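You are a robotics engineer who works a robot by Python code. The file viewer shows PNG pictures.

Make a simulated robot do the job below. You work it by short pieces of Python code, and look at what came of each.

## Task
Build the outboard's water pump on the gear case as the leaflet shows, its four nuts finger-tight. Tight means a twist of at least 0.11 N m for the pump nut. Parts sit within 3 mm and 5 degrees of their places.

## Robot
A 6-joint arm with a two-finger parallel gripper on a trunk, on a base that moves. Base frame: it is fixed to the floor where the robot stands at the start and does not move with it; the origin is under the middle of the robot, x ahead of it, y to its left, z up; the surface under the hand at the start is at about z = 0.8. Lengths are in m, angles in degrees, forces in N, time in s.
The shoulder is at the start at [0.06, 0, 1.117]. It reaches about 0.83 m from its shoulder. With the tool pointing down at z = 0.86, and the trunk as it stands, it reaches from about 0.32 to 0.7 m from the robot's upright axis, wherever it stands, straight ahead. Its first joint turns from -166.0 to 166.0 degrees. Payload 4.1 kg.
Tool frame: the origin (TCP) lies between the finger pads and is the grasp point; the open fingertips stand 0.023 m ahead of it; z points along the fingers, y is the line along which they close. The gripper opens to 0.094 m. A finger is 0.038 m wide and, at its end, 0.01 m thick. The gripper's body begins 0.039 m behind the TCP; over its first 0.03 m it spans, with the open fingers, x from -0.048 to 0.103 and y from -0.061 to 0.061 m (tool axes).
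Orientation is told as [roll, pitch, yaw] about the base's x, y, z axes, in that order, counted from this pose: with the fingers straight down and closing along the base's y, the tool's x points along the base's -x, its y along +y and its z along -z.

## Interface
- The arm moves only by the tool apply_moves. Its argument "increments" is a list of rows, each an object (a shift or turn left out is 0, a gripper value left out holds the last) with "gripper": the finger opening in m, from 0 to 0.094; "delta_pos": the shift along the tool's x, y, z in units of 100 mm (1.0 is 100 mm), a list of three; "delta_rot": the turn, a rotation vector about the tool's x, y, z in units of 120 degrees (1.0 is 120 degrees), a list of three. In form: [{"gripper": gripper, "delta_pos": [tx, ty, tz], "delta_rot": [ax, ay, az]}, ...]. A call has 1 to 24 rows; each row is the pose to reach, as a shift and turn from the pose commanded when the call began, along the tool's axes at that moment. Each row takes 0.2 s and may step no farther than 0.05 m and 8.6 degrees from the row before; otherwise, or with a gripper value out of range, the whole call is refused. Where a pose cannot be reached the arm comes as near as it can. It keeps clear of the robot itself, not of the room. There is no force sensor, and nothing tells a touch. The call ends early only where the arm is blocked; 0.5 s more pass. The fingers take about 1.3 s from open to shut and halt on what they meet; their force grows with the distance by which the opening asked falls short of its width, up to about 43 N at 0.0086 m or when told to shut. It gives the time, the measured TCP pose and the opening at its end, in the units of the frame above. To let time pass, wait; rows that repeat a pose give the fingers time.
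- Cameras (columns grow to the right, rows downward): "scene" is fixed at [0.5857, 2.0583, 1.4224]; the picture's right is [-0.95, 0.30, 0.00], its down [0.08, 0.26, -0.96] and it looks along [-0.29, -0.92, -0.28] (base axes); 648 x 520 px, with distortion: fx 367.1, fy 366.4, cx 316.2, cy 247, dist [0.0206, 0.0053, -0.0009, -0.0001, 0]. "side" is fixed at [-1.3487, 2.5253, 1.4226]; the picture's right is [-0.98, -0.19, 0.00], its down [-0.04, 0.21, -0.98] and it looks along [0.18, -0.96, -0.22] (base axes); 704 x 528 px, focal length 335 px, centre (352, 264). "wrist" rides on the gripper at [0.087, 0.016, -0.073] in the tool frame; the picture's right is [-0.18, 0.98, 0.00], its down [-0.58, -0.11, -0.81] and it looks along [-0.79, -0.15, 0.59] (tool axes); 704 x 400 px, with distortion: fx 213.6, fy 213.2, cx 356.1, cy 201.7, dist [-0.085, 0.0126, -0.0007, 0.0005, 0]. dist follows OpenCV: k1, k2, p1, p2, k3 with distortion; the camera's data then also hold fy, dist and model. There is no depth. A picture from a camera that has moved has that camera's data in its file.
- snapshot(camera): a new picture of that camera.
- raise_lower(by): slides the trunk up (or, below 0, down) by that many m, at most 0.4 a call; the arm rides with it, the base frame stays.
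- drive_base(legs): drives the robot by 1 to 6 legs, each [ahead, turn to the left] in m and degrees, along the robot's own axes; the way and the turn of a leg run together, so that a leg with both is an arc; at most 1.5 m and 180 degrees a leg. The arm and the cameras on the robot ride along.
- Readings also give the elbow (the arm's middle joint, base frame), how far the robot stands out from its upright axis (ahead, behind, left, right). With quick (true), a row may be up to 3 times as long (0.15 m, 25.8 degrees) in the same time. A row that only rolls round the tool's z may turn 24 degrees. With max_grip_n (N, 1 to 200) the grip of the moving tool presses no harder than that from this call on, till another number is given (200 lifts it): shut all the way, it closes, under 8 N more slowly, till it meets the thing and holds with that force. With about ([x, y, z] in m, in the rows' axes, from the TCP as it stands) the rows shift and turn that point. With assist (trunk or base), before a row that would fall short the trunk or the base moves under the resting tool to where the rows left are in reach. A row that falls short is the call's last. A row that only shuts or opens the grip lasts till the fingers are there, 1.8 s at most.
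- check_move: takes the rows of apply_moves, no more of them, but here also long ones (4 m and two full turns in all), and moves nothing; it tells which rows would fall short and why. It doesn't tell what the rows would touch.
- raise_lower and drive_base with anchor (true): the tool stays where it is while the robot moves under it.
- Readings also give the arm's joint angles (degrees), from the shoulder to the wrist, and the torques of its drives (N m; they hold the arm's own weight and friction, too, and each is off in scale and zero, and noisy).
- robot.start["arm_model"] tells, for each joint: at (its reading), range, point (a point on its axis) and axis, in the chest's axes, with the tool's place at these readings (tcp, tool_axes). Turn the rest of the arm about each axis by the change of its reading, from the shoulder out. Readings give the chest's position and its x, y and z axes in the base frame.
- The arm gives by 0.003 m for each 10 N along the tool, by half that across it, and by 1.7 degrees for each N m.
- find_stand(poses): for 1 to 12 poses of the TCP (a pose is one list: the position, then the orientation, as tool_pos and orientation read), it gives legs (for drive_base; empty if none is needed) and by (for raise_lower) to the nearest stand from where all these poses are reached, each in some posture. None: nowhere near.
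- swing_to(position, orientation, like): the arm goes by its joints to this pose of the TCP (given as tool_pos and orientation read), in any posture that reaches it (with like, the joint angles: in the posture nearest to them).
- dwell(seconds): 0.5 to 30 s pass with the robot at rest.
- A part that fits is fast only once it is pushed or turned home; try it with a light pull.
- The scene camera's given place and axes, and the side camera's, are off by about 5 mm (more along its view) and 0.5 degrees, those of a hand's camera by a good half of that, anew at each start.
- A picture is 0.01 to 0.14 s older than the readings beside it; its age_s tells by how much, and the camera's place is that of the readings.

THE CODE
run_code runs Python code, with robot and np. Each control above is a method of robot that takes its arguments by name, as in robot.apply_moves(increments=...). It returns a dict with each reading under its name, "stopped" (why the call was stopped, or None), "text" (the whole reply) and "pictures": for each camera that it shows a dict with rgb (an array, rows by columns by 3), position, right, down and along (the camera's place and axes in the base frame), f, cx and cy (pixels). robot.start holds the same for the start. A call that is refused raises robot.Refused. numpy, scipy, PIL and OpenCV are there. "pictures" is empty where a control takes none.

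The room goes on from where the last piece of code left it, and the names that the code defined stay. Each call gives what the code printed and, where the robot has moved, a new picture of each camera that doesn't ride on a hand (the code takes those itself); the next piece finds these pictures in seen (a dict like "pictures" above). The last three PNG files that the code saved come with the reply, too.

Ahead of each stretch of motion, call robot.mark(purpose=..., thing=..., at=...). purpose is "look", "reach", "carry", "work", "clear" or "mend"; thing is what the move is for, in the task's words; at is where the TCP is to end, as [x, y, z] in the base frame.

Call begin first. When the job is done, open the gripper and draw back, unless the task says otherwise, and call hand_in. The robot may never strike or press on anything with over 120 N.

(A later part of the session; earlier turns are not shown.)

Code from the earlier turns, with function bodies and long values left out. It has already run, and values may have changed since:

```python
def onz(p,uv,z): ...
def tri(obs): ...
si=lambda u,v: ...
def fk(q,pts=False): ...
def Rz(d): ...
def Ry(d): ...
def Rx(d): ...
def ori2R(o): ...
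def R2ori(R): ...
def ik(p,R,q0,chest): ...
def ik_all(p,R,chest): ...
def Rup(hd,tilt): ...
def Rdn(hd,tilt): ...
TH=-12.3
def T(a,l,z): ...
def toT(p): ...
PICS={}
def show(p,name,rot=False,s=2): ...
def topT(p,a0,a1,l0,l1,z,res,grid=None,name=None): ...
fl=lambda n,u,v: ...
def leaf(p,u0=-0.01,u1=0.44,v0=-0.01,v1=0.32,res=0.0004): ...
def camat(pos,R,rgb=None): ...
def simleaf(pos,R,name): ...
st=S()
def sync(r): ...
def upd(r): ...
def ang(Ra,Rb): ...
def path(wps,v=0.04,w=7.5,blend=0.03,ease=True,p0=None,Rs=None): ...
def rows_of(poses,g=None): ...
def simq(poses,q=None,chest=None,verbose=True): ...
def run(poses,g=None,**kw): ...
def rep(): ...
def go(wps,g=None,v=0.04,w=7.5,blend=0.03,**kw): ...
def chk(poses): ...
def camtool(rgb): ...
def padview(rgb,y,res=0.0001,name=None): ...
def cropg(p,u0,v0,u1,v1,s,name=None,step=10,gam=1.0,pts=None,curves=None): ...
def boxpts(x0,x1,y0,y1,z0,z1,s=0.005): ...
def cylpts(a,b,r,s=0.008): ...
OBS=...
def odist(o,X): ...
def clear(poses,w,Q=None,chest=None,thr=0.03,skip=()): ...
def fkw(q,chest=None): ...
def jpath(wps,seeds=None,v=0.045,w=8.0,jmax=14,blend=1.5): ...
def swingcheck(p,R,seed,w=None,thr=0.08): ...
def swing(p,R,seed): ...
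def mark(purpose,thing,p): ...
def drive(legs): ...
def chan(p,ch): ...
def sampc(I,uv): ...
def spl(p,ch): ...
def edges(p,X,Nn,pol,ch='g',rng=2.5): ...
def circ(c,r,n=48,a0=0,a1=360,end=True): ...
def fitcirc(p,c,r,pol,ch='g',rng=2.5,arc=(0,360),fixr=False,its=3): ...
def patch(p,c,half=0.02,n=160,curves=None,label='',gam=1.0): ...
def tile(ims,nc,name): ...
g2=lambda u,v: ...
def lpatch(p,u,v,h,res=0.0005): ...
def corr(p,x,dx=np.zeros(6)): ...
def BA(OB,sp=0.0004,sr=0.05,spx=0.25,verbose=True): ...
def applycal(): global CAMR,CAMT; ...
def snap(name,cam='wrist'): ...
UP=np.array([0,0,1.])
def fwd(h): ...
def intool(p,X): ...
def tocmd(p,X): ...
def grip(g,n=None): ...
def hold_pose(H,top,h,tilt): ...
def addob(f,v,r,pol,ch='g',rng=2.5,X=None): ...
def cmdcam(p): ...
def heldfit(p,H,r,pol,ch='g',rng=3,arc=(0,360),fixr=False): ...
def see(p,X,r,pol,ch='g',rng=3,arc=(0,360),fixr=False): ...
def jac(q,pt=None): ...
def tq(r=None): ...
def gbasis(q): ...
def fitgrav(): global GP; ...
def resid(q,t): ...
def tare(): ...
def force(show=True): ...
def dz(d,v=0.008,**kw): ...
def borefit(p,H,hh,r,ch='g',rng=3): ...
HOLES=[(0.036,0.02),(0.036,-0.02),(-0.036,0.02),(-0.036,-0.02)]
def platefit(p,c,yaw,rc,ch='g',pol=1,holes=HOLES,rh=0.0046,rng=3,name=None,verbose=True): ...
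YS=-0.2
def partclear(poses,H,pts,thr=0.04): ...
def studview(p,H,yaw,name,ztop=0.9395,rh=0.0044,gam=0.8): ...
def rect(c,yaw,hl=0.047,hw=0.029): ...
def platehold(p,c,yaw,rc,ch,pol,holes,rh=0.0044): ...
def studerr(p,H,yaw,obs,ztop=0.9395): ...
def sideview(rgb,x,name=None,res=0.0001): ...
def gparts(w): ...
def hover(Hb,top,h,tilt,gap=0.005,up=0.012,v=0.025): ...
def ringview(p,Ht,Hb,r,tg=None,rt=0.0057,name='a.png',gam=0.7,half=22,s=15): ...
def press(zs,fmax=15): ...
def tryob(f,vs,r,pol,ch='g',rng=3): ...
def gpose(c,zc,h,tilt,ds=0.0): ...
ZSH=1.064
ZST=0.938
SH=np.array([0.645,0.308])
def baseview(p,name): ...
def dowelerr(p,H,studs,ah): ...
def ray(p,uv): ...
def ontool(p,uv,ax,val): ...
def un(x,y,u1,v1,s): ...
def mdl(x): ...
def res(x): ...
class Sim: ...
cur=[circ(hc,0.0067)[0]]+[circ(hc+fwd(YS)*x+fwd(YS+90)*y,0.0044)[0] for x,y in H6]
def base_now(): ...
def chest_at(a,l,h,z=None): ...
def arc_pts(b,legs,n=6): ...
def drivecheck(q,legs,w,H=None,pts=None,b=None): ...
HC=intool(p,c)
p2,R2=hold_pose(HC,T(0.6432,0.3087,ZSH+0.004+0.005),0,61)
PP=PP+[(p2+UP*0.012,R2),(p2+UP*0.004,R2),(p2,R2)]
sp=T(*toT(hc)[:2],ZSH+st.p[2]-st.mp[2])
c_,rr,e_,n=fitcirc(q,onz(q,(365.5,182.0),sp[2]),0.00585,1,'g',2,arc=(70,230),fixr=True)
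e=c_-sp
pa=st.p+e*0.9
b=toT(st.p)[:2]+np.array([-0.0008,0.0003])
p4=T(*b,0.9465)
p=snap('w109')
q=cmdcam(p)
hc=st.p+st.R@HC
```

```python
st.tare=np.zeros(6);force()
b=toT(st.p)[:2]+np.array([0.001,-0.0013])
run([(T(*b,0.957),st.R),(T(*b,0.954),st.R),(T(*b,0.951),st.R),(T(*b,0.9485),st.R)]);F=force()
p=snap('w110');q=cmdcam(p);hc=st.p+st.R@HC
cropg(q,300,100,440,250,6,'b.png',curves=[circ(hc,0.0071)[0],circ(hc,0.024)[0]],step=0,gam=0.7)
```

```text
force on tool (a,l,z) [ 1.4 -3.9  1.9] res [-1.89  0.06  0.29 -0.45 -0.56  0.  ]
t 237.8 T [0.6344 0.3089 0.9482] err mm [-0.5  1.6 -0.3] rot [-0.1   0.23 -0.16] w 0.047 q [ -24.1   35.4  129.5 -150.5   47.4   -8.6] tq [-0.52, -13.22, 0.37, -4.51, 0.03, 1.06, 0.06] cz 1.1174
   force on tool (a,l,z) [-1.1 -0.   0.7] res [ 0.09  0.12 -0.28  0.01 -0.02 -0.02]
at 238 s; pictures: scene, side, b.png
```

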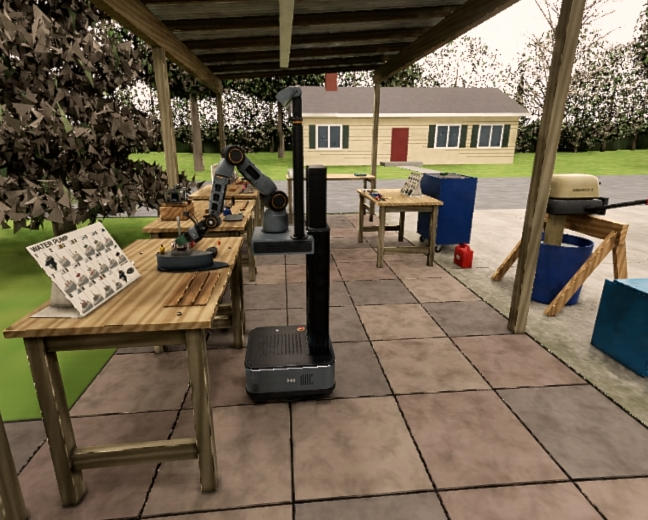

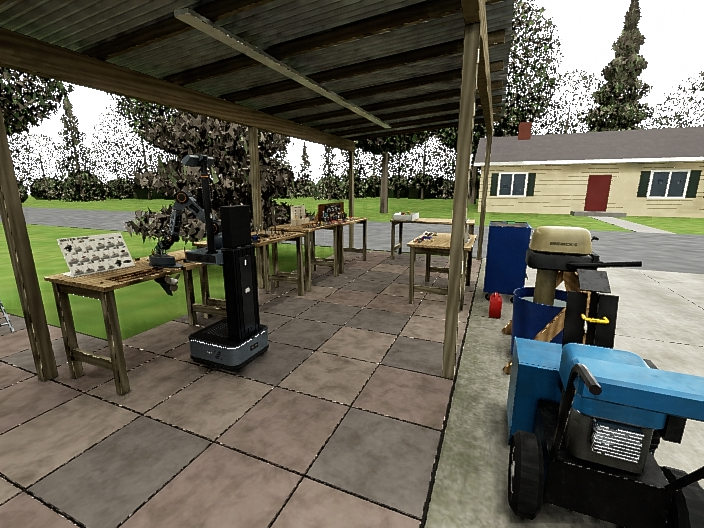

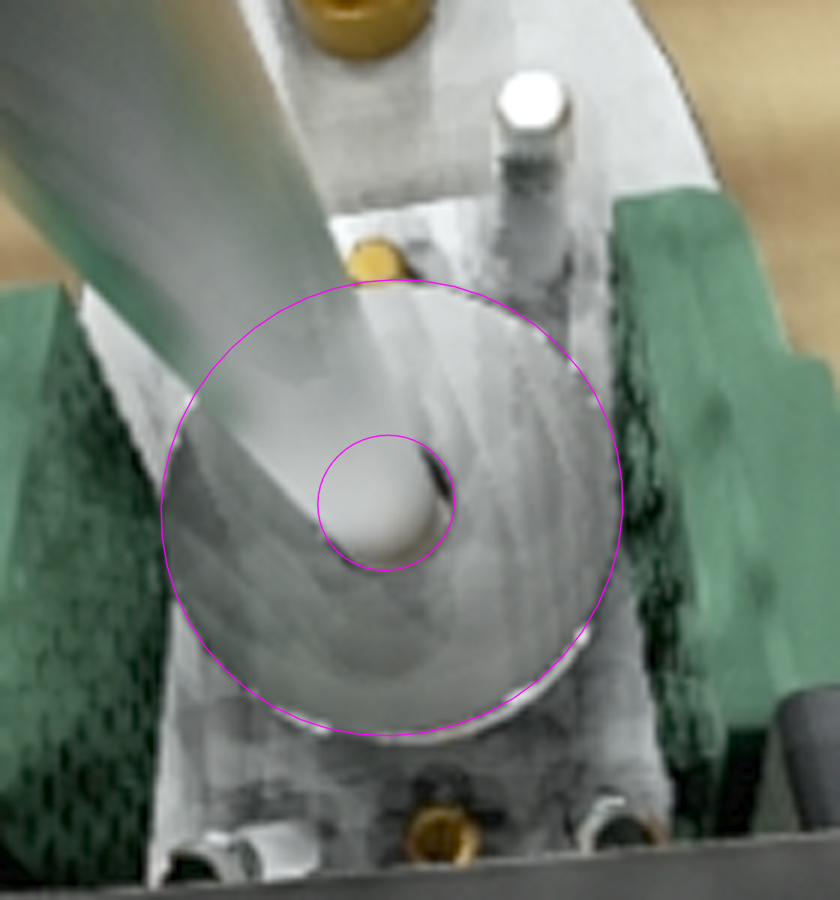

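```python
mark('clear','steel cup',st.p+UP*0.05)
pz=st.p+T(-0.0002,0.0003,-0.0018)
run([(pz,st.R)]*3,g=[0.0,0.056,0.056]);force()
p=snap('w111')
c,rr,e,n=fitcirc(p,T(*SH,0.9165),0.024,0,'g',3);print(toT(c),rr,e,n,'z',p['position'][2]-(p['position'][2]-0.9165)*0.0238/rr)
cropg(p,300,100,440,250,6,'b.png',curves=[circ(T(*SH,0.9165),0.024)[0]],step=0,gam=0.7)
HS=(0.5411,0.1216)
tile([patch(PICS[nm],T(0.541,0.108,0.8315),0.08,700,[],gam=0.6) for nm in ['w102','w94']],2,'a.png')
```

```text
t 238.9 T [0.6341 0.3071 0.9463] err mm [-0.6 -0.5 -0.4] rot [-0.1   0.23 -0.16] w 0.056 q [ -24.1   35.8  129.4 -150.6   47.6   -8.4] tq [-0.68, -12.85, 0.34, -4.26, -0.02, 1.14, 0.1] cz 1.1174
   force on tool (a,l,z) [-0.3 -0.2 -0. ] res [-0.07  0.54 -0.07 -0.04  0.06  0.02]
[0.6456 0.3074 0.9165] 0.024193458208604617 0.45523353826463436 34 z 0.9187734452536586
at 239 s; pictures: scene, side, b.png, a.png
```

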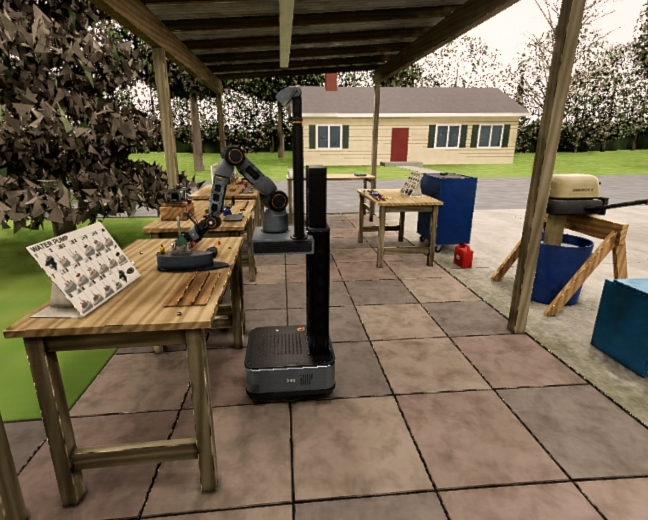

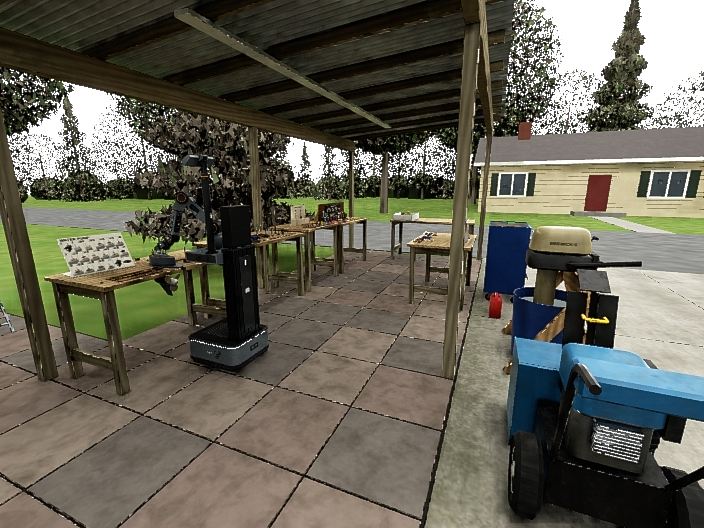

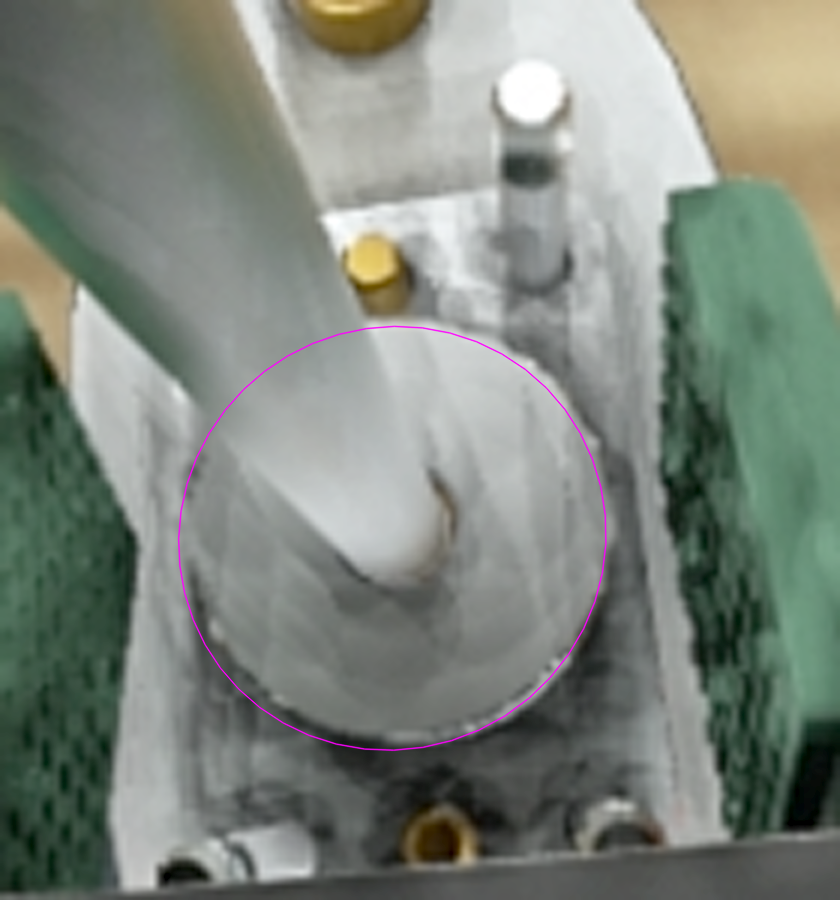

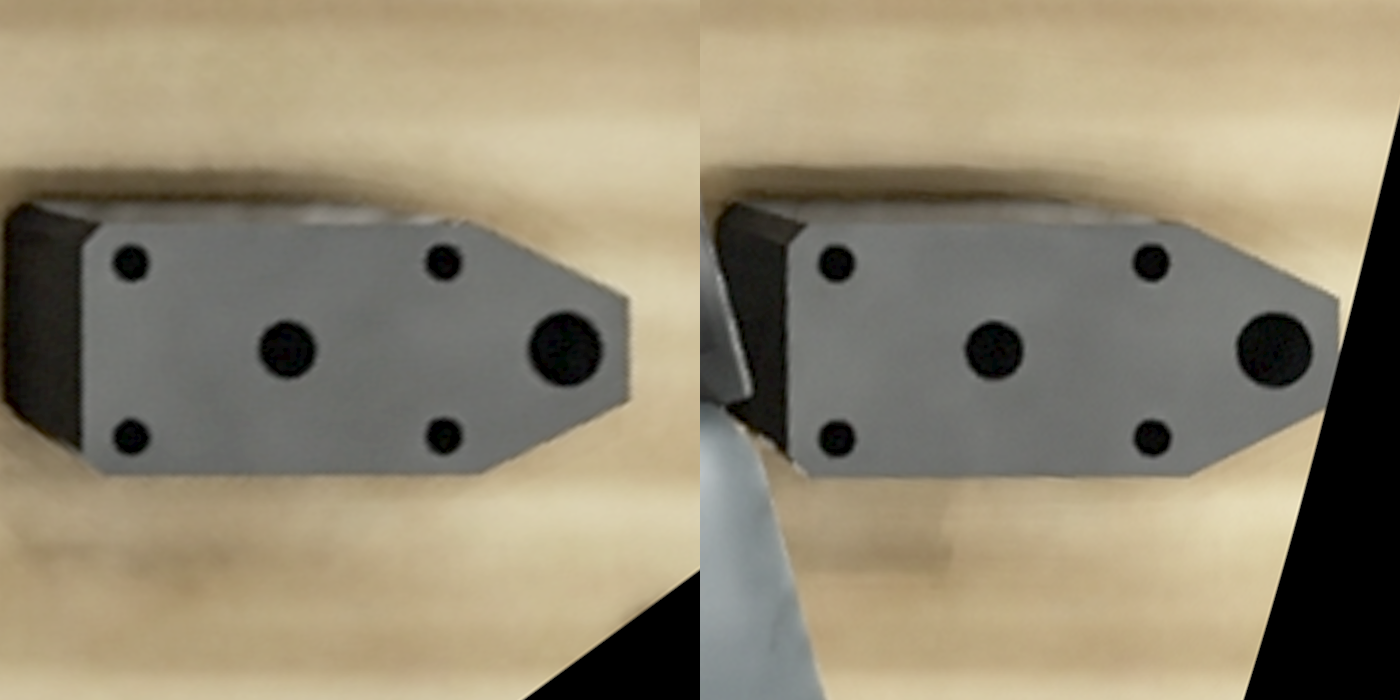

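```python
OBS.pop('cup');OBS['imp']=('c',*SH,0.024,0.917)
pg,Rg=gpose(HS,0.8315-0.012,90,60,0.019);S=ik_all(pg,Rg,st.chest);print(toT(pg),S)
for s in S: clear([(pg,Rg)],0.07,[s],skip=('hous',),thr=0.05)
for dzz in [0.05,0.1,0.15,0.2]: print(dzz,ik_all(pg+UP*dzz,Rg,st.chest))
print(ik_all(T(0.60,0.18,1.02),Rup(TH-20,55),st.chest))
```

```text
[0.5411 0.0922 0.8475] [array([ 33.,  60., 101.,  50.,  71.,  17.]), array([  33.,   60.,  101., -130.,  -71., -163.])]
clear: fing-table 21.0@0, body-table 37.9@0, body-nutN 45.1@0
clear: fing-table 21.0@0, body-table 37.9@0, body-nutN 45.1@0
0.05 [array([ 33.,  52., 105.,  49.,  74.,  20.]), array([  33.,   52.,  105., -131.,  -74., -160.])]
0.1 [array([ 33.,  44., 108.,  48.,  77.,  24.]), array([  33.,   44.,  108., -132.,  -77., -156.])]
0.15 [array([ 33.,  37., 109.,  48.,  81.,  28.]), array([  33.,   37.,  109., -132.,  -81., -152.])]
0.2 [array([ 33.,  30., 110.,  47.,  85.,  33.]), array([  33.,   30.,  110., -133.,  -85., -147.])]
[array([ -11.,   15.,  140., -132.,   35.,  -23.]), array([-11.,  15., 140.,  48., -35., 157.])]
at 239 s; pictures: none, as the robot has not moved
```

```python
w1=(st.p+T(-0.002,0,0.032),st.R);w2=(st.p+T(-0.055,0,0.05),st.R);w3=(T(0.585,0.225,1.0),Rup(TH-3,58))
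PP=path([w1,w2,w3],v=0.035,blend=0.012);Q,E=simq(PP);clear(PP,0.06,Q)
sB=[33,52,105,-131,-74,-160]
with Sim(w3[0],w3[1],Q[-1]): swingcheck(pg+UP*0.07,Rg,sB,w=0.07)
# way back
HH0=Rg.T@(T(*HS,0.8315)-pg)
HP=np.array([[x,y,z] for x in np.arange(-0.078,0.048,0.005) for y in np.linspace(-0.029,0.029,7) for z in (-0.0325,-0.016,0)])
HPt=(np.array([fwd(90)*x+fwd(180)*y+UP*z for x,y,z in HP]))@Rg+HH0   # in tool axes
def heldclear(poses,pts,thr=0.06,skip=('hous',)):
    best={}
    for i,(a,R) in enumerate(poses):
        X=a+pts@R.T
        for n,o in OBS.items():
            if n in skip: continue
            d=odist(o,X)
            if d<best.get(n,(thr,))[0]: best[n]=(d,i)
    print('part:',{k:(round(float(v[0])*1000,1),v[1]) for k,v in best.items()})
p2,R2=hold_pose(HH0,T(0.644,0.3085,ZSH+0.0325+0.005),0,60);print(toT(p2),ik_all(p2,R2,st.chest))
qa,_=ik(pg+UP*0.24,Rg,np.array(sB,float),st.chest);pe=p2+T(-0.0,-0.03,0.05)
qb,_=ik(pe,R2,np.array([-20,5,130,-125,25,-40.]),st.chest);print(qa,qb)
Qs=np.linspace(qa,qb,21);po=[fkw(x) for x in Qs];clear(po,0.058,Qs,skip=('hous',),thr=0.08);heldclear(po,HPt,0.08)
for x in po[::2]: print(toT(x[0]).round(3),'tilt of part',round(np.degrees(np.arccos((x[1]@Rg.T@UP)[2]))))
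```

```text
n 6 maxerr 0.0 maxstep [6. 6. 6. 6. 2. 2.] min [ -27.   18.  130. -159.   41.  -11.] max [ -13.   33.  145. -146.   46.   -7.] end [ -13.   18.  145. -159.   41.   -7.]
clear: cam-shaft 13.8@0, fing-NL 16.0@0, fing-NR 16.4@0, fing-imp 20.5@0, fing-shaft 24.3@0, body-shaft 28.8@0, fing-FL 30.0@0
q [  33.   49.  106. -131.  -75. -158.] e 0.0
clear: fing-hous 7.9@17, fing-NR 34.7@1, fing-shaft 42.4@0, fing-table 43.9@17, fing-case 48.6@4, fing-base 54.6@2, body-hous 57.7@18, fing-imp 61.0@1, fing-NL 65.0@0, body-NR 68.1@4, fing-d2 69.0@1, body-tube 69.3@23, fing-cav 69.3@11, body-shaft 77.4@0, fing-FR 77.9@2, fing-tube 77.9@24, body-case 78.4@6
[[0.585  0.225  1.    ]
 [0.584  0.1831 0.9477]
 [0.5708 0.1539 0.9081]
 [0.555  0.1373 0.8849]
 [0.5439 0.1274 0.8797]
 [0.5403 0.1154 0.8915]
 [0.5411 0.0922 0.9175]]
[0.6146 0.3085 1.1175] [array([ -25.,    4.,  133., -121.,   26.,  -43.]), array([-25.,   4., 133.,  59., -26., 137.])]
[  32.8298   25.3274  108.7303 -133.1671  -89.3144 -142.7771] [ -20.1474   -3.9912  131.3317 -107.5682   18.3906  -61.0605]
clear: fing-shaft 34.4@15
part: {'shaft': (17.5, 16)}
[0.541 0.092 1.087] tilt of part 0
[0.565 0.12  1.081] tilt of part 7
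[0.587 0.146 1.078] tilt of part 13
[0.605 0.17  1.079] tilt of part 17
[0.62  0.192 1.084] tilt of part 19
[0.631 0.213 1.092] tilt of part 19
[0.637 0.231 1.103] tilt of part 18
[0.639 0.247 1.117] tilt of part 16
[0.635 0.261 1.133] tilt of part 12
[0.627 0.271 1.15 ] tilt of part 6
[0.615 0.278 1.167] tilt of part 0
at 239 s; pictures: none, as the robot has not moved
```

```python
w3=(T(0.605,0.215,1.03),Rup(TH-8,58));w2=(st.p+T(-0.05,-0.003,0.055),st.R)
PP=path([w1,w2,(T(0.585,0.26,1.02),Rup(TH-4,60)),w3],v=0.035,blend=0.012);Q,E=simq(PP);clear(PP,0.06,Q)
with Sim(w3[0],w3[1],Q[-1]): swingcheck(pg+UP*0.11,Rg,sB,w=0.07)
mark('reach','housing',pg)
run(PP,[0.056]*2+[0.072]*(len(PP)-2));p=snap('w112');show(p,'b.png')
swing(pg+UP*0.11,Rg,sB)
go([(pg+UP*0.025,Rg)],v=0.03);p=snap('w113');show(p,'a.png')
c,y,s=platefit(p,T(*HS,0.8315),90,0.0068,'g',1,holes=HOLES,rh=0.0044,name='c.png')
```

```text
n 7 maxerr 0.0 maxstep [5. 5. 5. 2. 4. 2.] min [ -27.   14.  130. -150.   35.  -15.] max [ -12.   33.  143. -146.   46.   -9.] end [ -12.   14.  141. -148.   35.  -15.]
clear: cam-shaft 12.3@0, fing-NL 14.7@0, fing-NR 15.1@0, fing-imp 18.8@0, fing-shaft 23.3@4, body-NL 28.6@0, body-NR 28.6@0, body-shaft 28.7@0, fing-FL 29.1@0, fing-FR 29.3@0
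q [  33.   43.  108. -132.  -78. -155.] e 0.0
clear: fing-shaft 45.7@0, fing-hous 51.1@16, fing-NR 54.6@2, body-shaft 59.2@0, fing-case 64.4@9, fing-base 73.4@4, fing-imp 73.5@3, body-tube 76.5@21
[[0.605  0.215  1.03  ]
 [0.6027 0.1833 0.9806]
 [0.5904 0.1602 0.9442]
 [0.5748 0.1448 0.9237]
 [0.5607 0.1326 0.9202]
 [0.5501 0.1171 0.9325]
 [0.5411 0.0922 0.9575]]
t 240.8 T [0.6054 0.2142 1.0293] err mm [ 0.4 -0.8 -0.7] rot [ 0.35  0.19 -0.08] w 0.0717 q [ -12.6   13.7  140.7 -148.3   34.5  -15.3] tq [-0.85, -10.14, 0.37, -5.35, 0.03, 0.95, 0.04] cz 1.1174
t 243.9 T [0.541  0.092  0.9574] err mm [-0.1 -0.2 -0.1] rot [-0.04 -0.2   0.25] w 0.0717 q [  32.8   42.6  108.4 -131.7  -77.8 -155.5] tq [-0.6, -14.43, 0.4, -4.17, 0.64, -0.9, 0.1] cz 1.1174
t 245.1 T [0.5416 0.0908 0.8722] err mm [ 0.5 -1.4 -0.3] rot [-0.11 -0.03  0.11] w 0.0717 q [  32.9   55.9  103.2 -130.2  -72.6 -161.7] tq [-0.56, -16.52, 0.4, -3.15, 0.49, -0.95, 0.08] cz 1.1174
   (0, 0) [1.05 0.03] 6.89 0.1 48 
   (0.036, 0.02) [ 1.17 -0.21] 4.43 0.07 48 
   (0.036, -0.02) [ 0.9  -0.23] 4.48 0.08 48 
   (-0.036, 0.02) [1.14 0.21] 4.58 0.11 48 
   (-0.036, -0.02) [0.85 0.21] 4.52 0.11 48 
plate 0.5421 0.1216 yaw 89.97 scale 0.9938 res [0.04 0.01 0.01 0.03 0.03] z if scale 1 0.8306
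at 245 s; pictures: scene, side, b.png, a.png, c.png
```

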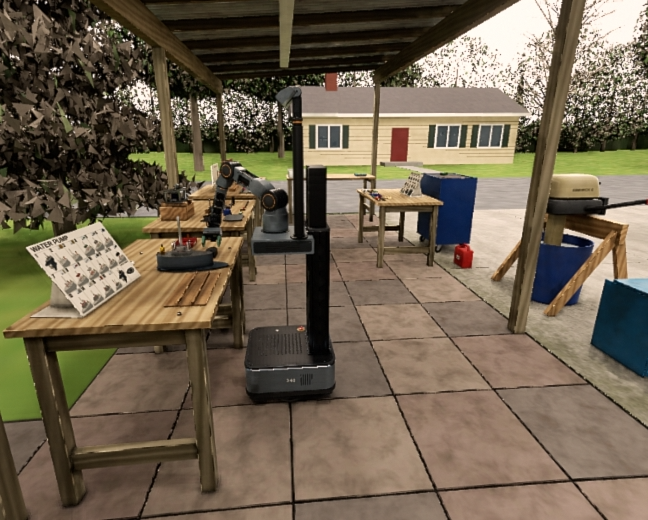

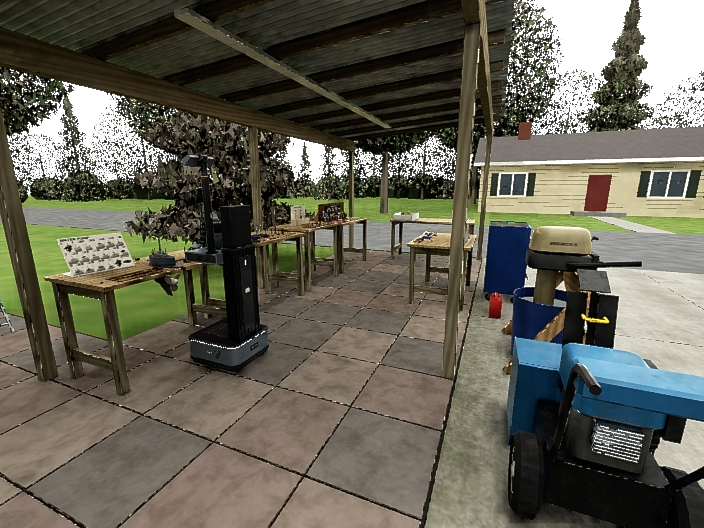

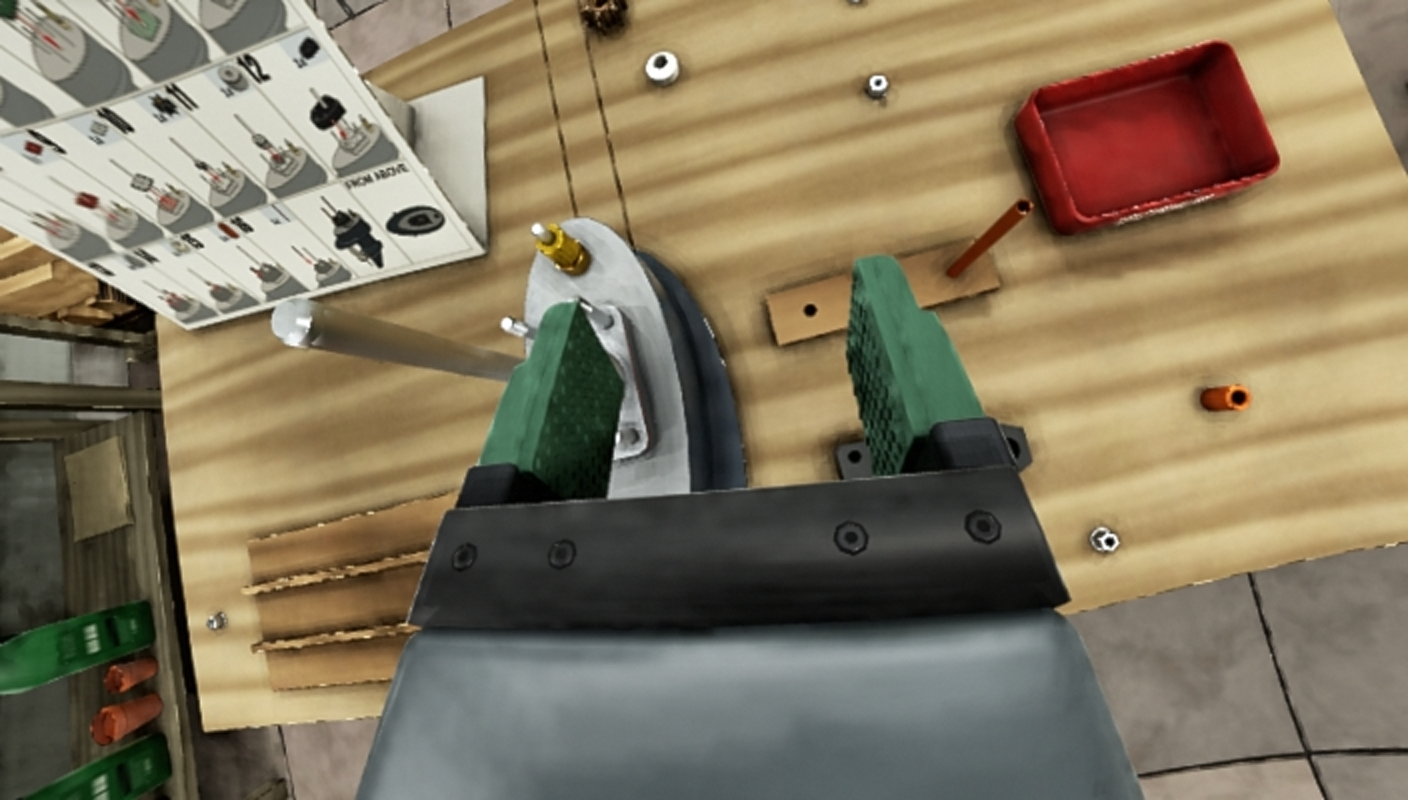

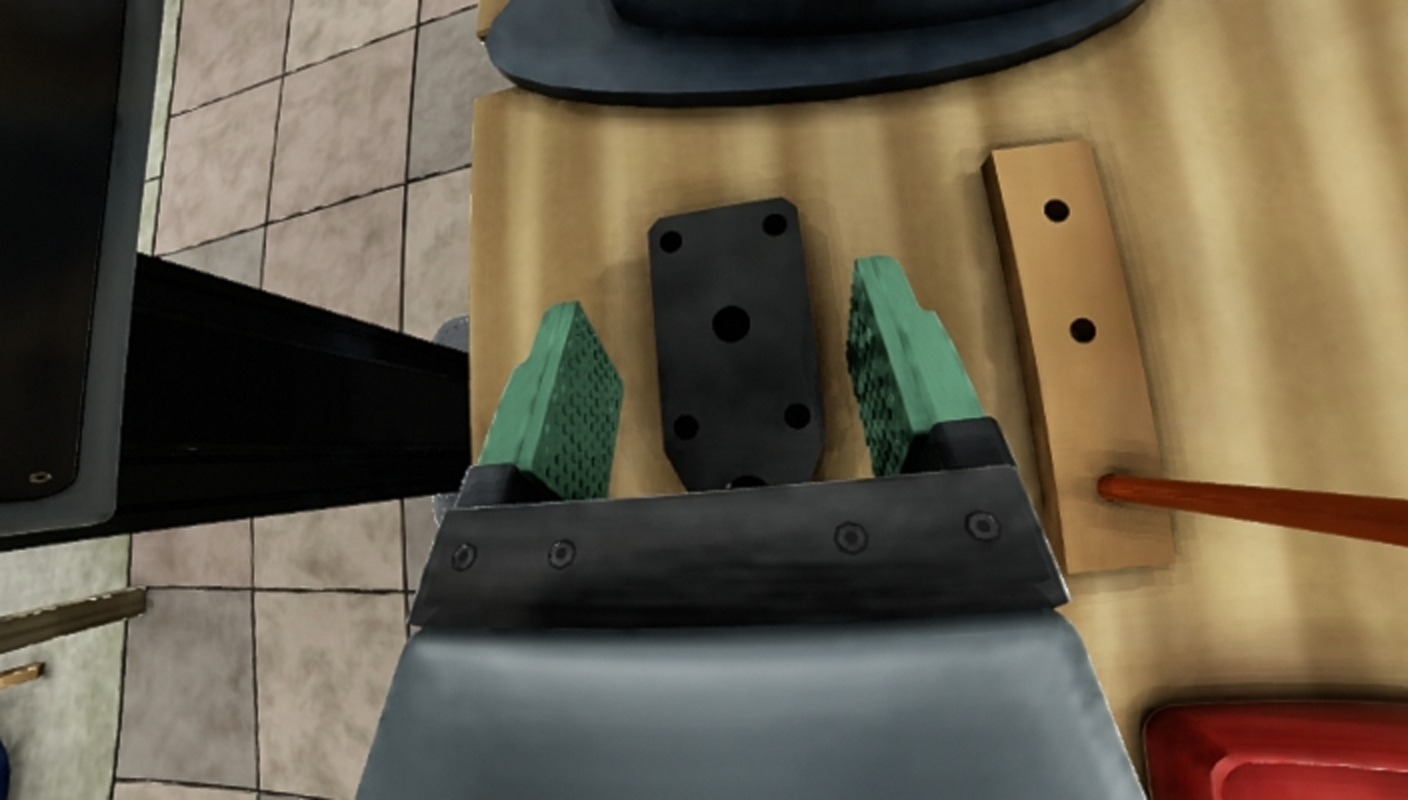

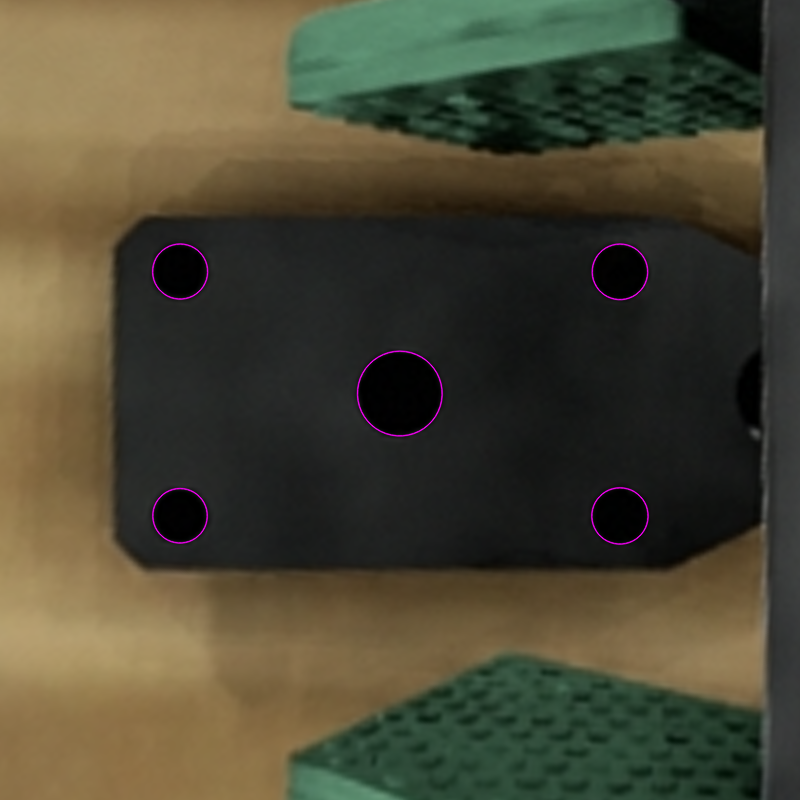

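```python
cc=toT(tocmd(p,c));print(cc)
pg,Rg=gpose(cc[:2],0.831-0.012,90,60,0.0175)
go([(pg,Rg)],v=0.012);force();grip(0.0,40)
p=snap('w114');HHo,yh=platehold(p,c,90,0.0068,'g',1,HOLES)
HPt=(np.array([fwd(90)*x+fwd(180)*y+UP*z for x,y,z in HP]))@Rg+HHo
p2,R2=hold_pose(HHo,T(0.6438,0.3083,ZSH+0.0325+0.003),YS-yh,60)
pa=pg+UP*0.22;pe=p2+T(0.0,-0.06,0.045)
PP=path([(pa,Rg)],v=0.04);Q,E=simq(PP)
sP=[-15,0,130,-125,20,-45.]
qb,e=ik(pe,R2,np.array(sP),st.chest);print(qb,e)
Qs=np.linspace(Q[-1],qb,21);po=[fkw(x) for x in Qs];clear(po,0.058,Qs,skip=('hous',),thr=0.08);heldclear(po,HPt,0.08)
with Sim(pe,R2,qb):
    P3=path([(p2+UP*0.03,R2),(p2+UP*0.012,R2)],v=0.025,blend=0.01);simq(P3+[(p2,R2)]);heldclear(P3,HPt)
```

```text
[0.5412 0.1222 0.8315]
t 246.3 T [0.5415 0.0948 0.8476] err mm [0.3 0.6 0.6] rot [-0.21 -0.01  0.11] w 0.0717 q [  32.5   59.8  101.3 -129.4  -71.1 -163.3] tq [-0.38, -15.57, 0.41, -3.51, 0.39, -0.95, 0.03] cz 1.1174
   force on tool (a,l,z) [0.  0.6 0.4] res [ 0.23  0.72 -0.38 -0.04  0.08 -0.05]
t 248.0 T [0.5415 0.0947 0.8473] err mm [0.3 0.5 0.3] rot [-0.22 -0.06  0.03] w 0.0578 q [  32.5   59.8  101.3 -129.4  -71.  -163.3] tq [-0.54, -16.09, 0.4, -3.09, 0.39, -0.97, 0.09] cz 1.1174
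plate 0.5421 0.1208 yaw 90.14 scale 1.0006 res [0.03 0.02 0.05 0.09 0.08] z if scale 1 0.8316
plate 0.5421 0.1208 yaw 90.14 scale 1.0001 res [0.02 0.02 0.05 0.11 0.1 ] z if scale 1 0.8316
H [-0.0001 -0.0001  0.0315] yaw in hand -0.010047494109603268
n 7 maxerr 0.0 maxstep [0. 6. 3. 1. 3. 4.] min [  33.   28.  103. -133.  -87. -162.] max [  33.   57.  110. -130.  -72. -145.] end [  33.   28.  110. -133.  -87. -145.]
[ -14.6521   -4.4508  133.2376 -120.9052   15.1658  -50.5521] 1.263861440974702e-05
clear: fing-shaft 45.8@14
part: {'shaft': (38.4, 17), 'NR': (71.4, 9)}
n 6 maxerr 0.0 maxstep [3. 2. 1. 4. 3. 5.] min [ -25.   -4.  131. -122.   17.  -54.] max [ -16.    5.  133. -112.   26.  -42.] end [ -25.    5.  132. -122.   26.  -42.]
part: {'shaft': (15.0, 4)}
at 248 s; pictures: scene, side
```

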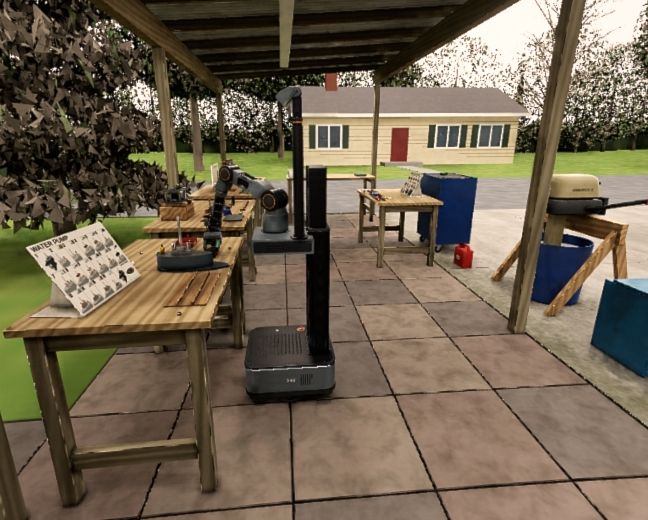

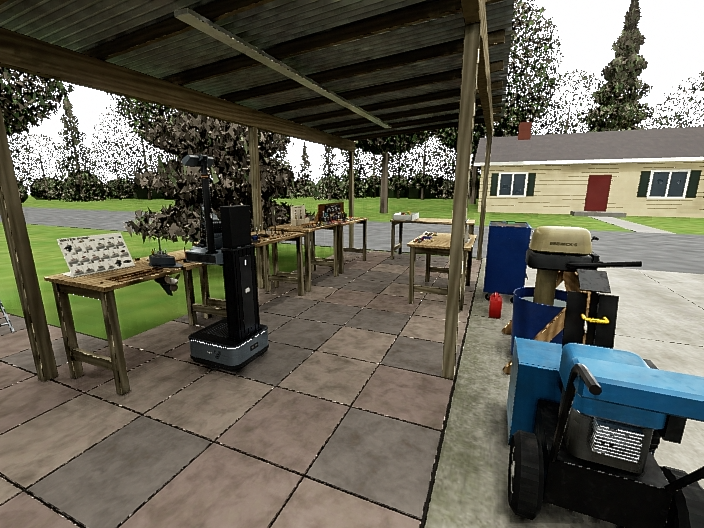

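```python
mark('carry','housing',hold_pose(HHo,T(*SH,0.9285),0,60)[0])
run(PP);p=snap('w115');Hn,yh2=platehold(p,p['mp']+p['mR']@HHo,90,0.0068,'g',0,HOLES)
swing(pe,R2,qb)
p5=p2-UP*0.014
P3=path([(p2+UP*0.03,R2),(p2+UP*0.008,R2)],v=0.025,blend=0.01)+[(p2,R2),(p2-UP*0.008,R2),(p5,R2)]
run(P3);force();p=snap('w116');show(p,'a.png')
q=cmdcam(p);hc=st.p+st.R@HHo;sp=T(*toT(hc)[:2],ZSH+st.p[2]-st.mp[2]);print(toT(hc))
cropg(q,340,130,390,180,18,'b.png',curves=[circ(hc,0.0069)[0],circ(sp,0.0044)[0]],pts=[sp],step=5,gam=0.5)
cur=[circ(hc,0.0068)[0]]+[circ(hc+fwd(YS)*x+fwd(YS+90)*y,0.0044)[0] for x,y in HOLES]
cropg(q,300,70,430,250,6,'c.png',curves=cur,step=0,gam=0.6)
```

```text
t 249.8 T [0.5415 0.0938 1.0694] err mm [ 0.3 -0.5  2.4] rot [-0.21 -0.01  0.11] w 0.0578 q [  32.4   27.2  109.6 -133.   -87.1 -144.7] tq [-0.29, -14.29, 0.4, -6.22, 1.04, -1.27, 0.13] cz 1.1174
plate 0.542 0.1202 yaw 89.36 scale 0.9985 res [0.46 0.26 0.37 0.39] z if scale 1 1.0533
plate 0.542 0.1202 yaw 89.36 scale 1.0 res [0.45 0.26 0.38 0.39] z if scale 1 1.0533
H [ 0.0003 -0.0004  0.0306] yaw in hand -0.7462381006330514
Traceback (most recent call last):
  File "code149", line 3, in <module>
    swing(pe,R2,qb)
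    ~~~~~^^^^^^^^^^
  File "code16", line 9, in swing
    r=robot.swing_to(position=[float(x) for x in p],orientation=[float(x) for x in R2ori(R)],like=[float(x) for x in [q[0],q[1],0,q[2],q[3],q[4],q[5]]])
Refused: it found no way there; nothing moved
at 250 s; pictures: scene, side
```

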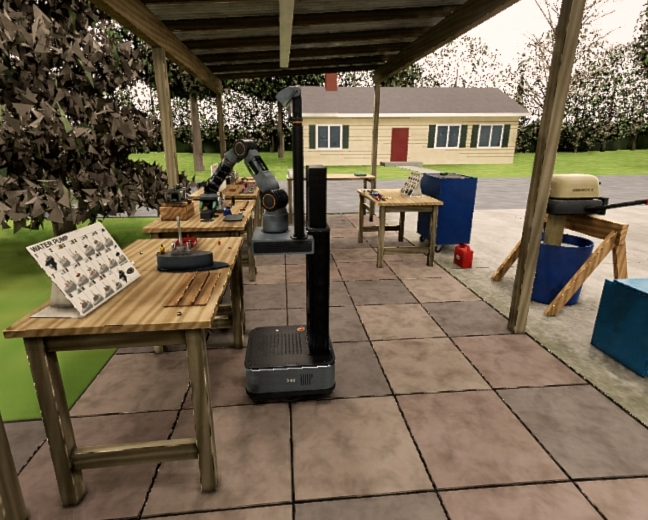

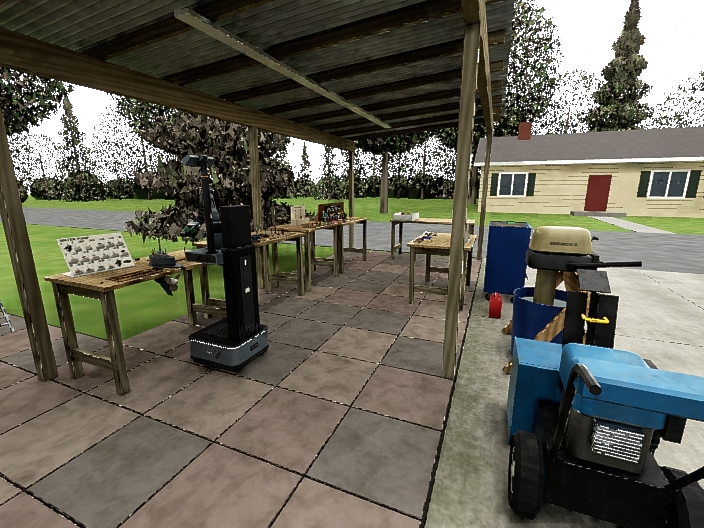

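```python
cands=[]
for (a,l,z,h) in [(0.60,0.22,1.15,-10),(0.58,0.20,1.14,-20),(0.60,0.16,1.12,-25),(0.60,0.10,1.08,-35)]:
    Rr=Rup(TH+h,60);qb,e=ik(T(a,l,z),Rr,np.array(sP),st.chest)
    Qs=np.linspace(st.q,qb,21);po=[fkw(x) for x in Qs];print(qb.round(),round(e,2),'minz',min(x[0][2] for x in po).round(3),'maxtilt',round(max(np.degrees(np.arccos(min(1,(x[1]@Rg.T@UP)[2]))) for x in po)))
    clear(po,0.058,Qs,skip=('hous',),thr=0.12);heldclear(po,HPt,0.12);cands.append((T(a,l,z),Rr,qb))
p=PICS['w115'];q=cmdcam(p);hc=st.p+st.R@HHo
cur=[circ(hc,0.0068)[0]]+[circ(hc+fwd(90)*x+fwd(180)*y,0.0044)[0] for x,y in HOLES]
cropg(q,300,70,430,250,6,'c.png',curves=cur,step=0,gam=0.6)
```

```text
[ -15.   -6.  137. -110.   23.  -55.] 0.0 minz 1.058 maxtilt 22
clear: fing-shaft 54.1@14, body-shaft 94.9@14
part: {'shaft': (51.3, 11), 'NR': (74.7, 8), 'FR': (82.1, 11), 'base': (105.2, 8), 'imp': (90.7, 9), 'NL': (105.5, 9), 'case': (117.6, 8), 'd2': (111.6, 8), 'FL': (108.1, 11), 'd1': (118.0, 11)}
[ -17.   -6.  140. -101.   32.  -56.] 0.0 minz 1.057 maxtilt 22
clear: fing-shaft 58.9@13, body-shaft 91.7@13
part: {'shaft': (56.9, 10), 'NR': (75.0, 8), 'FR': (80.0, 10), 'imp': (88.9, 9), 'base': (103.5, 8), 'NL': (106.9, 8), 'case': (115.8, 7), 'd2': (111.3, 8), 'FL': (108.3, 11), 'd1': (115.5, 10)}
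[ -10.   -1.  138. -109.   32.  -48.] 0.0 minz 1.044 maxtilt 24
clear: fing-shaft 93.3@12, body-shaft 98.4@14
part: {'NR': (84.4, 8), 'shaft': (85.4, 9), 'case': (105.8, 8), 'base': (102.9, 8), 'imp': (93.9, 9), 'FR': (91.3, 11), 'd2': (117.0, 8), 'tube': (119.6, 8)}
[  -3.    7.  138. -117.   37.  -36.] 0.0 minz 1.016 maxtilt 29
clear: fing-tube 93.6@10
part: {'tube': (52.9, 13), 'NR': (101.2, 7), 'case': (100.4, 8), 'base': (110.0, 7), 'shaft': (116.0, 7), 'imp': (111.4, 8), 'FR': (114.5, 9)}
at 250 s; pictures: c.png
```

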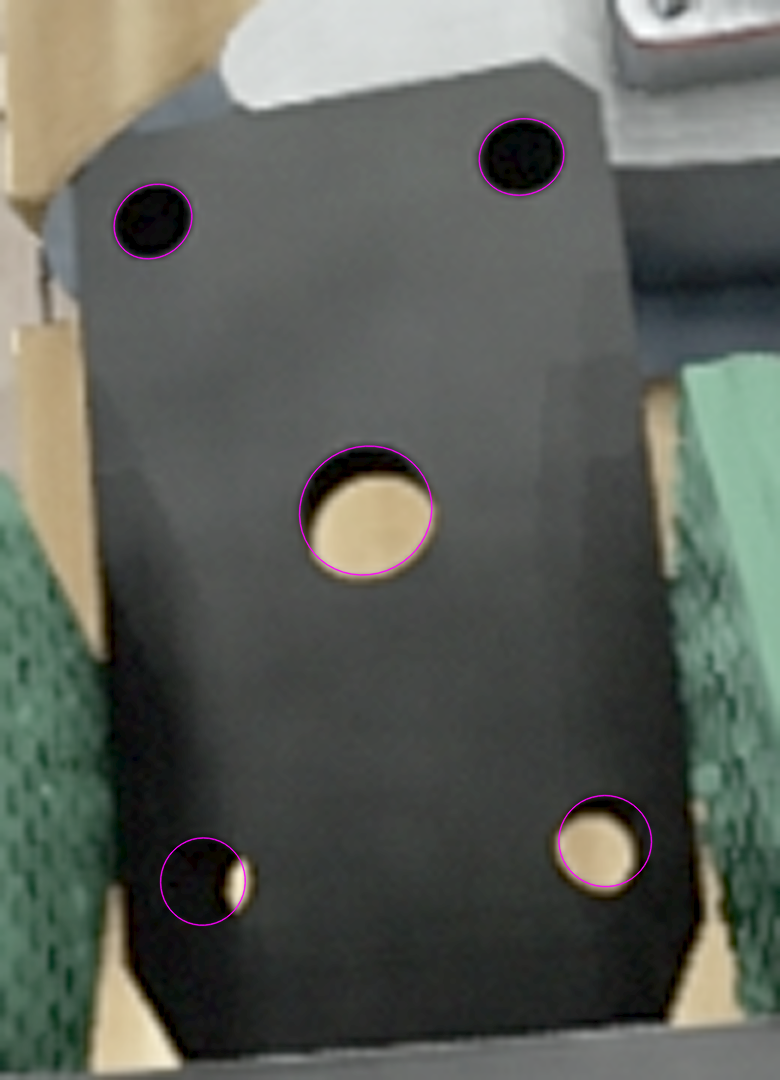

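```python
for pc,Rr,qb in cands:
    try:
        swing(pc,Rr,qb);print('done',toT(pc));break
    except robot.Refused as e: print('refused',toT(pc),e)
```

```text
refused [0.6  0.22 1.15] it found no way there; nothing moved
refused [0.58 0.2  1.14] it found no way there; nothing moved
refused [0.6  0.16 1.12] it found no way there; nothing moved
refused [0.6  0.1  1.08] it found no way there; nothing moved
at 250 s; pictures: scene, side
```

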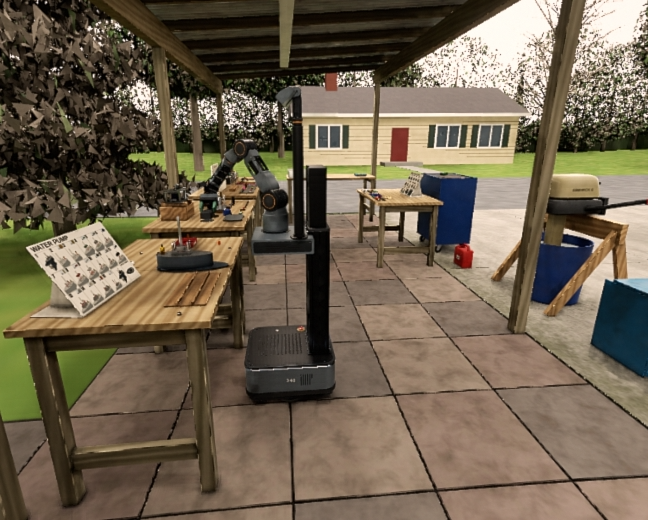

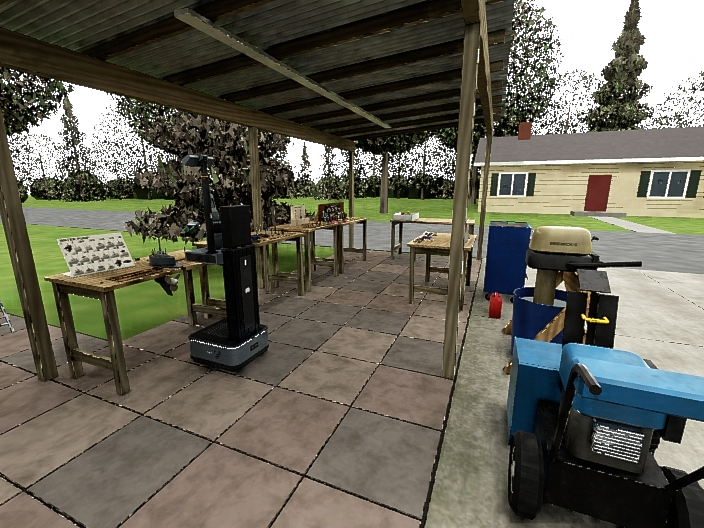

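```python
print(robot.start['arm_model'])
def rowsQ(Qw,**kw):
    return jpath([fkw(np.array(q,float)) for q in Qw],[np.array(q,float) for q in Qw],**kw)
for Qw in ([[0,2,125,-110,-15,-75],[-15,0,130,-110,20,-60]],[[5,0,128,-100,-20,-85],[-5,0,128,-100,0,-80],[-15,0,128,-100,22,-70]]):
    PP=rowsQ(Qw);print(len(PP));Q,E=simq(PP);print(Q.round()[-9:]);chk(PP)
```

```text
{'at': [27.8, 2.31, 0.0, 111.23, 0.0, 66.45, -27.81], 'range': [[-164.0, 164.0], [-84.0, 118.0], [0.0, 0.0], [2.0, 147.0], [-164.0, 164.0], [-115.0, 115.0], [-172.0, 172.0]], 'point': [[0.06, 0.0, -0.1608], [0.06, 0.0, 0.0001], [0.0634, -0.0018, 0.0936], [0.1032, -0.0228, 0.3105], [0.2034, -0.0756, 0.3007], [0.3891, -0.1736, 0.2092], [0.3891, -0.1736, 0.1392]], 'axis': [[0.0, 0.0, -1.0], [0.4665, 0.8845, 0.0], [0.0, 0.0, 0.0], [0.4665, 0.8845, 0.0], [0.8109, -0.4276, -0.3995], [0.4664, 0.8846, -0.0001], [0.0, 0.0, -1.0]], 'slides': [False, False, False, False, False, False, False], 'tcp': [0.3891, -0.1736, 0.0322], 'tool_axes': [[-1.0, -0.0001, 0.0], [-0.0001, 1.0, 0.0], [0.0, 0.0, -1.0]]}
15
n 15 maxerr 0.0 maxstep [ 5.  2.  2.  2. 11.  7.] min [ -15.   -0.  110. -132.  -84. -142.] max [  31.   26.  130. -110.   20.  -60.] end [ -15.   -0.  130. -110.   20.  -60.]
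[[  13.   12.  119. -119.  -43. -102.]
 [  10.    9.  120. -117.  -36.  -95.]
 [   7.    7.  122. -115.  -30.  -89.]
 [   4.    5.  123. -113.  -23.  -83.]
 [   0.    3.  125. -111.  -15.  -77.]
 [  -4.    2.  126. -110.   -6.  -72.]
 [  -8.    1.  128. -110.    4.  -67.]
 [ -13.    0.  129. -110.   15.  -62.]
 [ -15.   -0.  130. -110.   20.  -60.]]
every row is in reach
15
n 15 maxerr 0.0 maxstep [ 5.  3.  2.  3. 11.  6.] min [ -15.   -0.  110. -131.  -84. -142.] max [  31.   26.  128. -100.   22.  -70.] end [ -15.   -0.  128. -100.   22.  -70.]
[[  15.   10.  121. -112.  -44. -106.]
 [  12.    7.  123. -109.  -38. -101.]
 [  10.    5.  125. -106.  -31.  -95.]
 [   7.    3.  126. -103.  -25.  -90.]
 [   3.    1.  127. -101.  -16.  -86.]
 [  -2.    0.  128. -100.   -6.  -81.]
 [  -7.   -0.  128. -100.    5.  -77.]
 [ -13.   -0.  128. -100.   17.  -72.]
 [ -15.   -0.  128. -100.   22.  -70.]]
every row is in reach
at 250 s; pictures: scene, side
```

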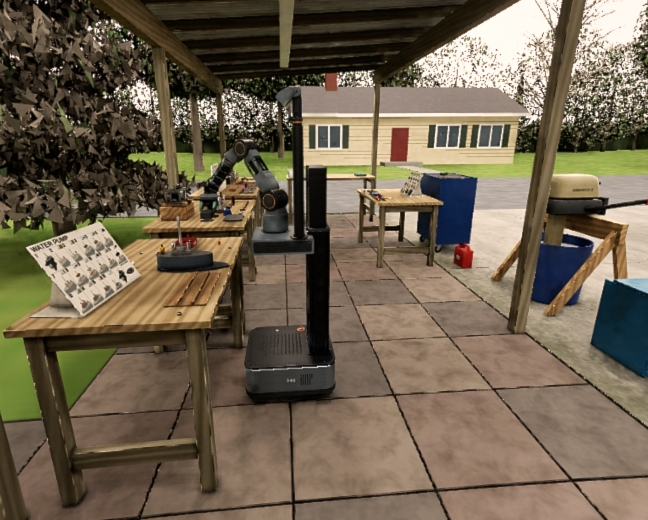

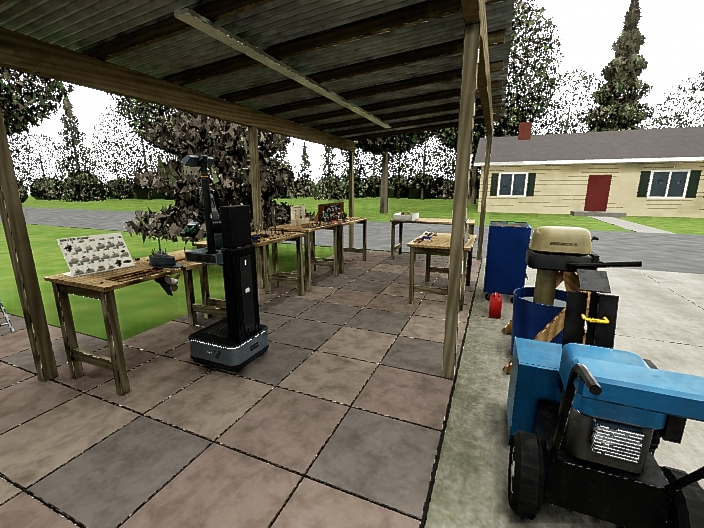

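```python
for Qw in ([[0,2,125,-110,-15,-75],[-15,0,130,-110,20,-60]],[[5,0,128,-100,-20,-85],[-5,0,128,-100,0,-80],[-15,0,128,-100,22,-70]]):
    PP=rowsQ(Qw);qe=np.array(Qw[-1],float)
    A=[fkw(x) for x in np.linspace(qe,[-20,35,130,-130,50,0.],5)[1:]]
    qf=qe+[0,0,0,180,0,180];qf[4]*=-1
    B=[fkw(x) for x in np.linspace(qf,[-20,35,130,0,-50,140.],5)[1:]]
    print('only with J6>0:',end=' ');chk(PP+A);print('only with J6<0:',end=' ');chk(PP+B)
```

```text
only with J6>0: every row is in reach
only with J6<0: would fall short: row 19 (row 19: joint 4 at its end (1 is at the shoulder); short by 0.058 m and 14.0 degrees; another posture of the arm reaches the last pose; with assist the robot looks for a place from which the rows are in reach)
only with J6>0: every row is in reach
only with J6<0: would fall short: row 19 (row 19: joint 4 at its end (1 is at the shoulder); short by 0.057 m and 13.0 degrees; another posture of the arm reaches the last pose; with assist the robot looks for a place from which the rows are in reach)
at 250 s; pictures: scene, side
```

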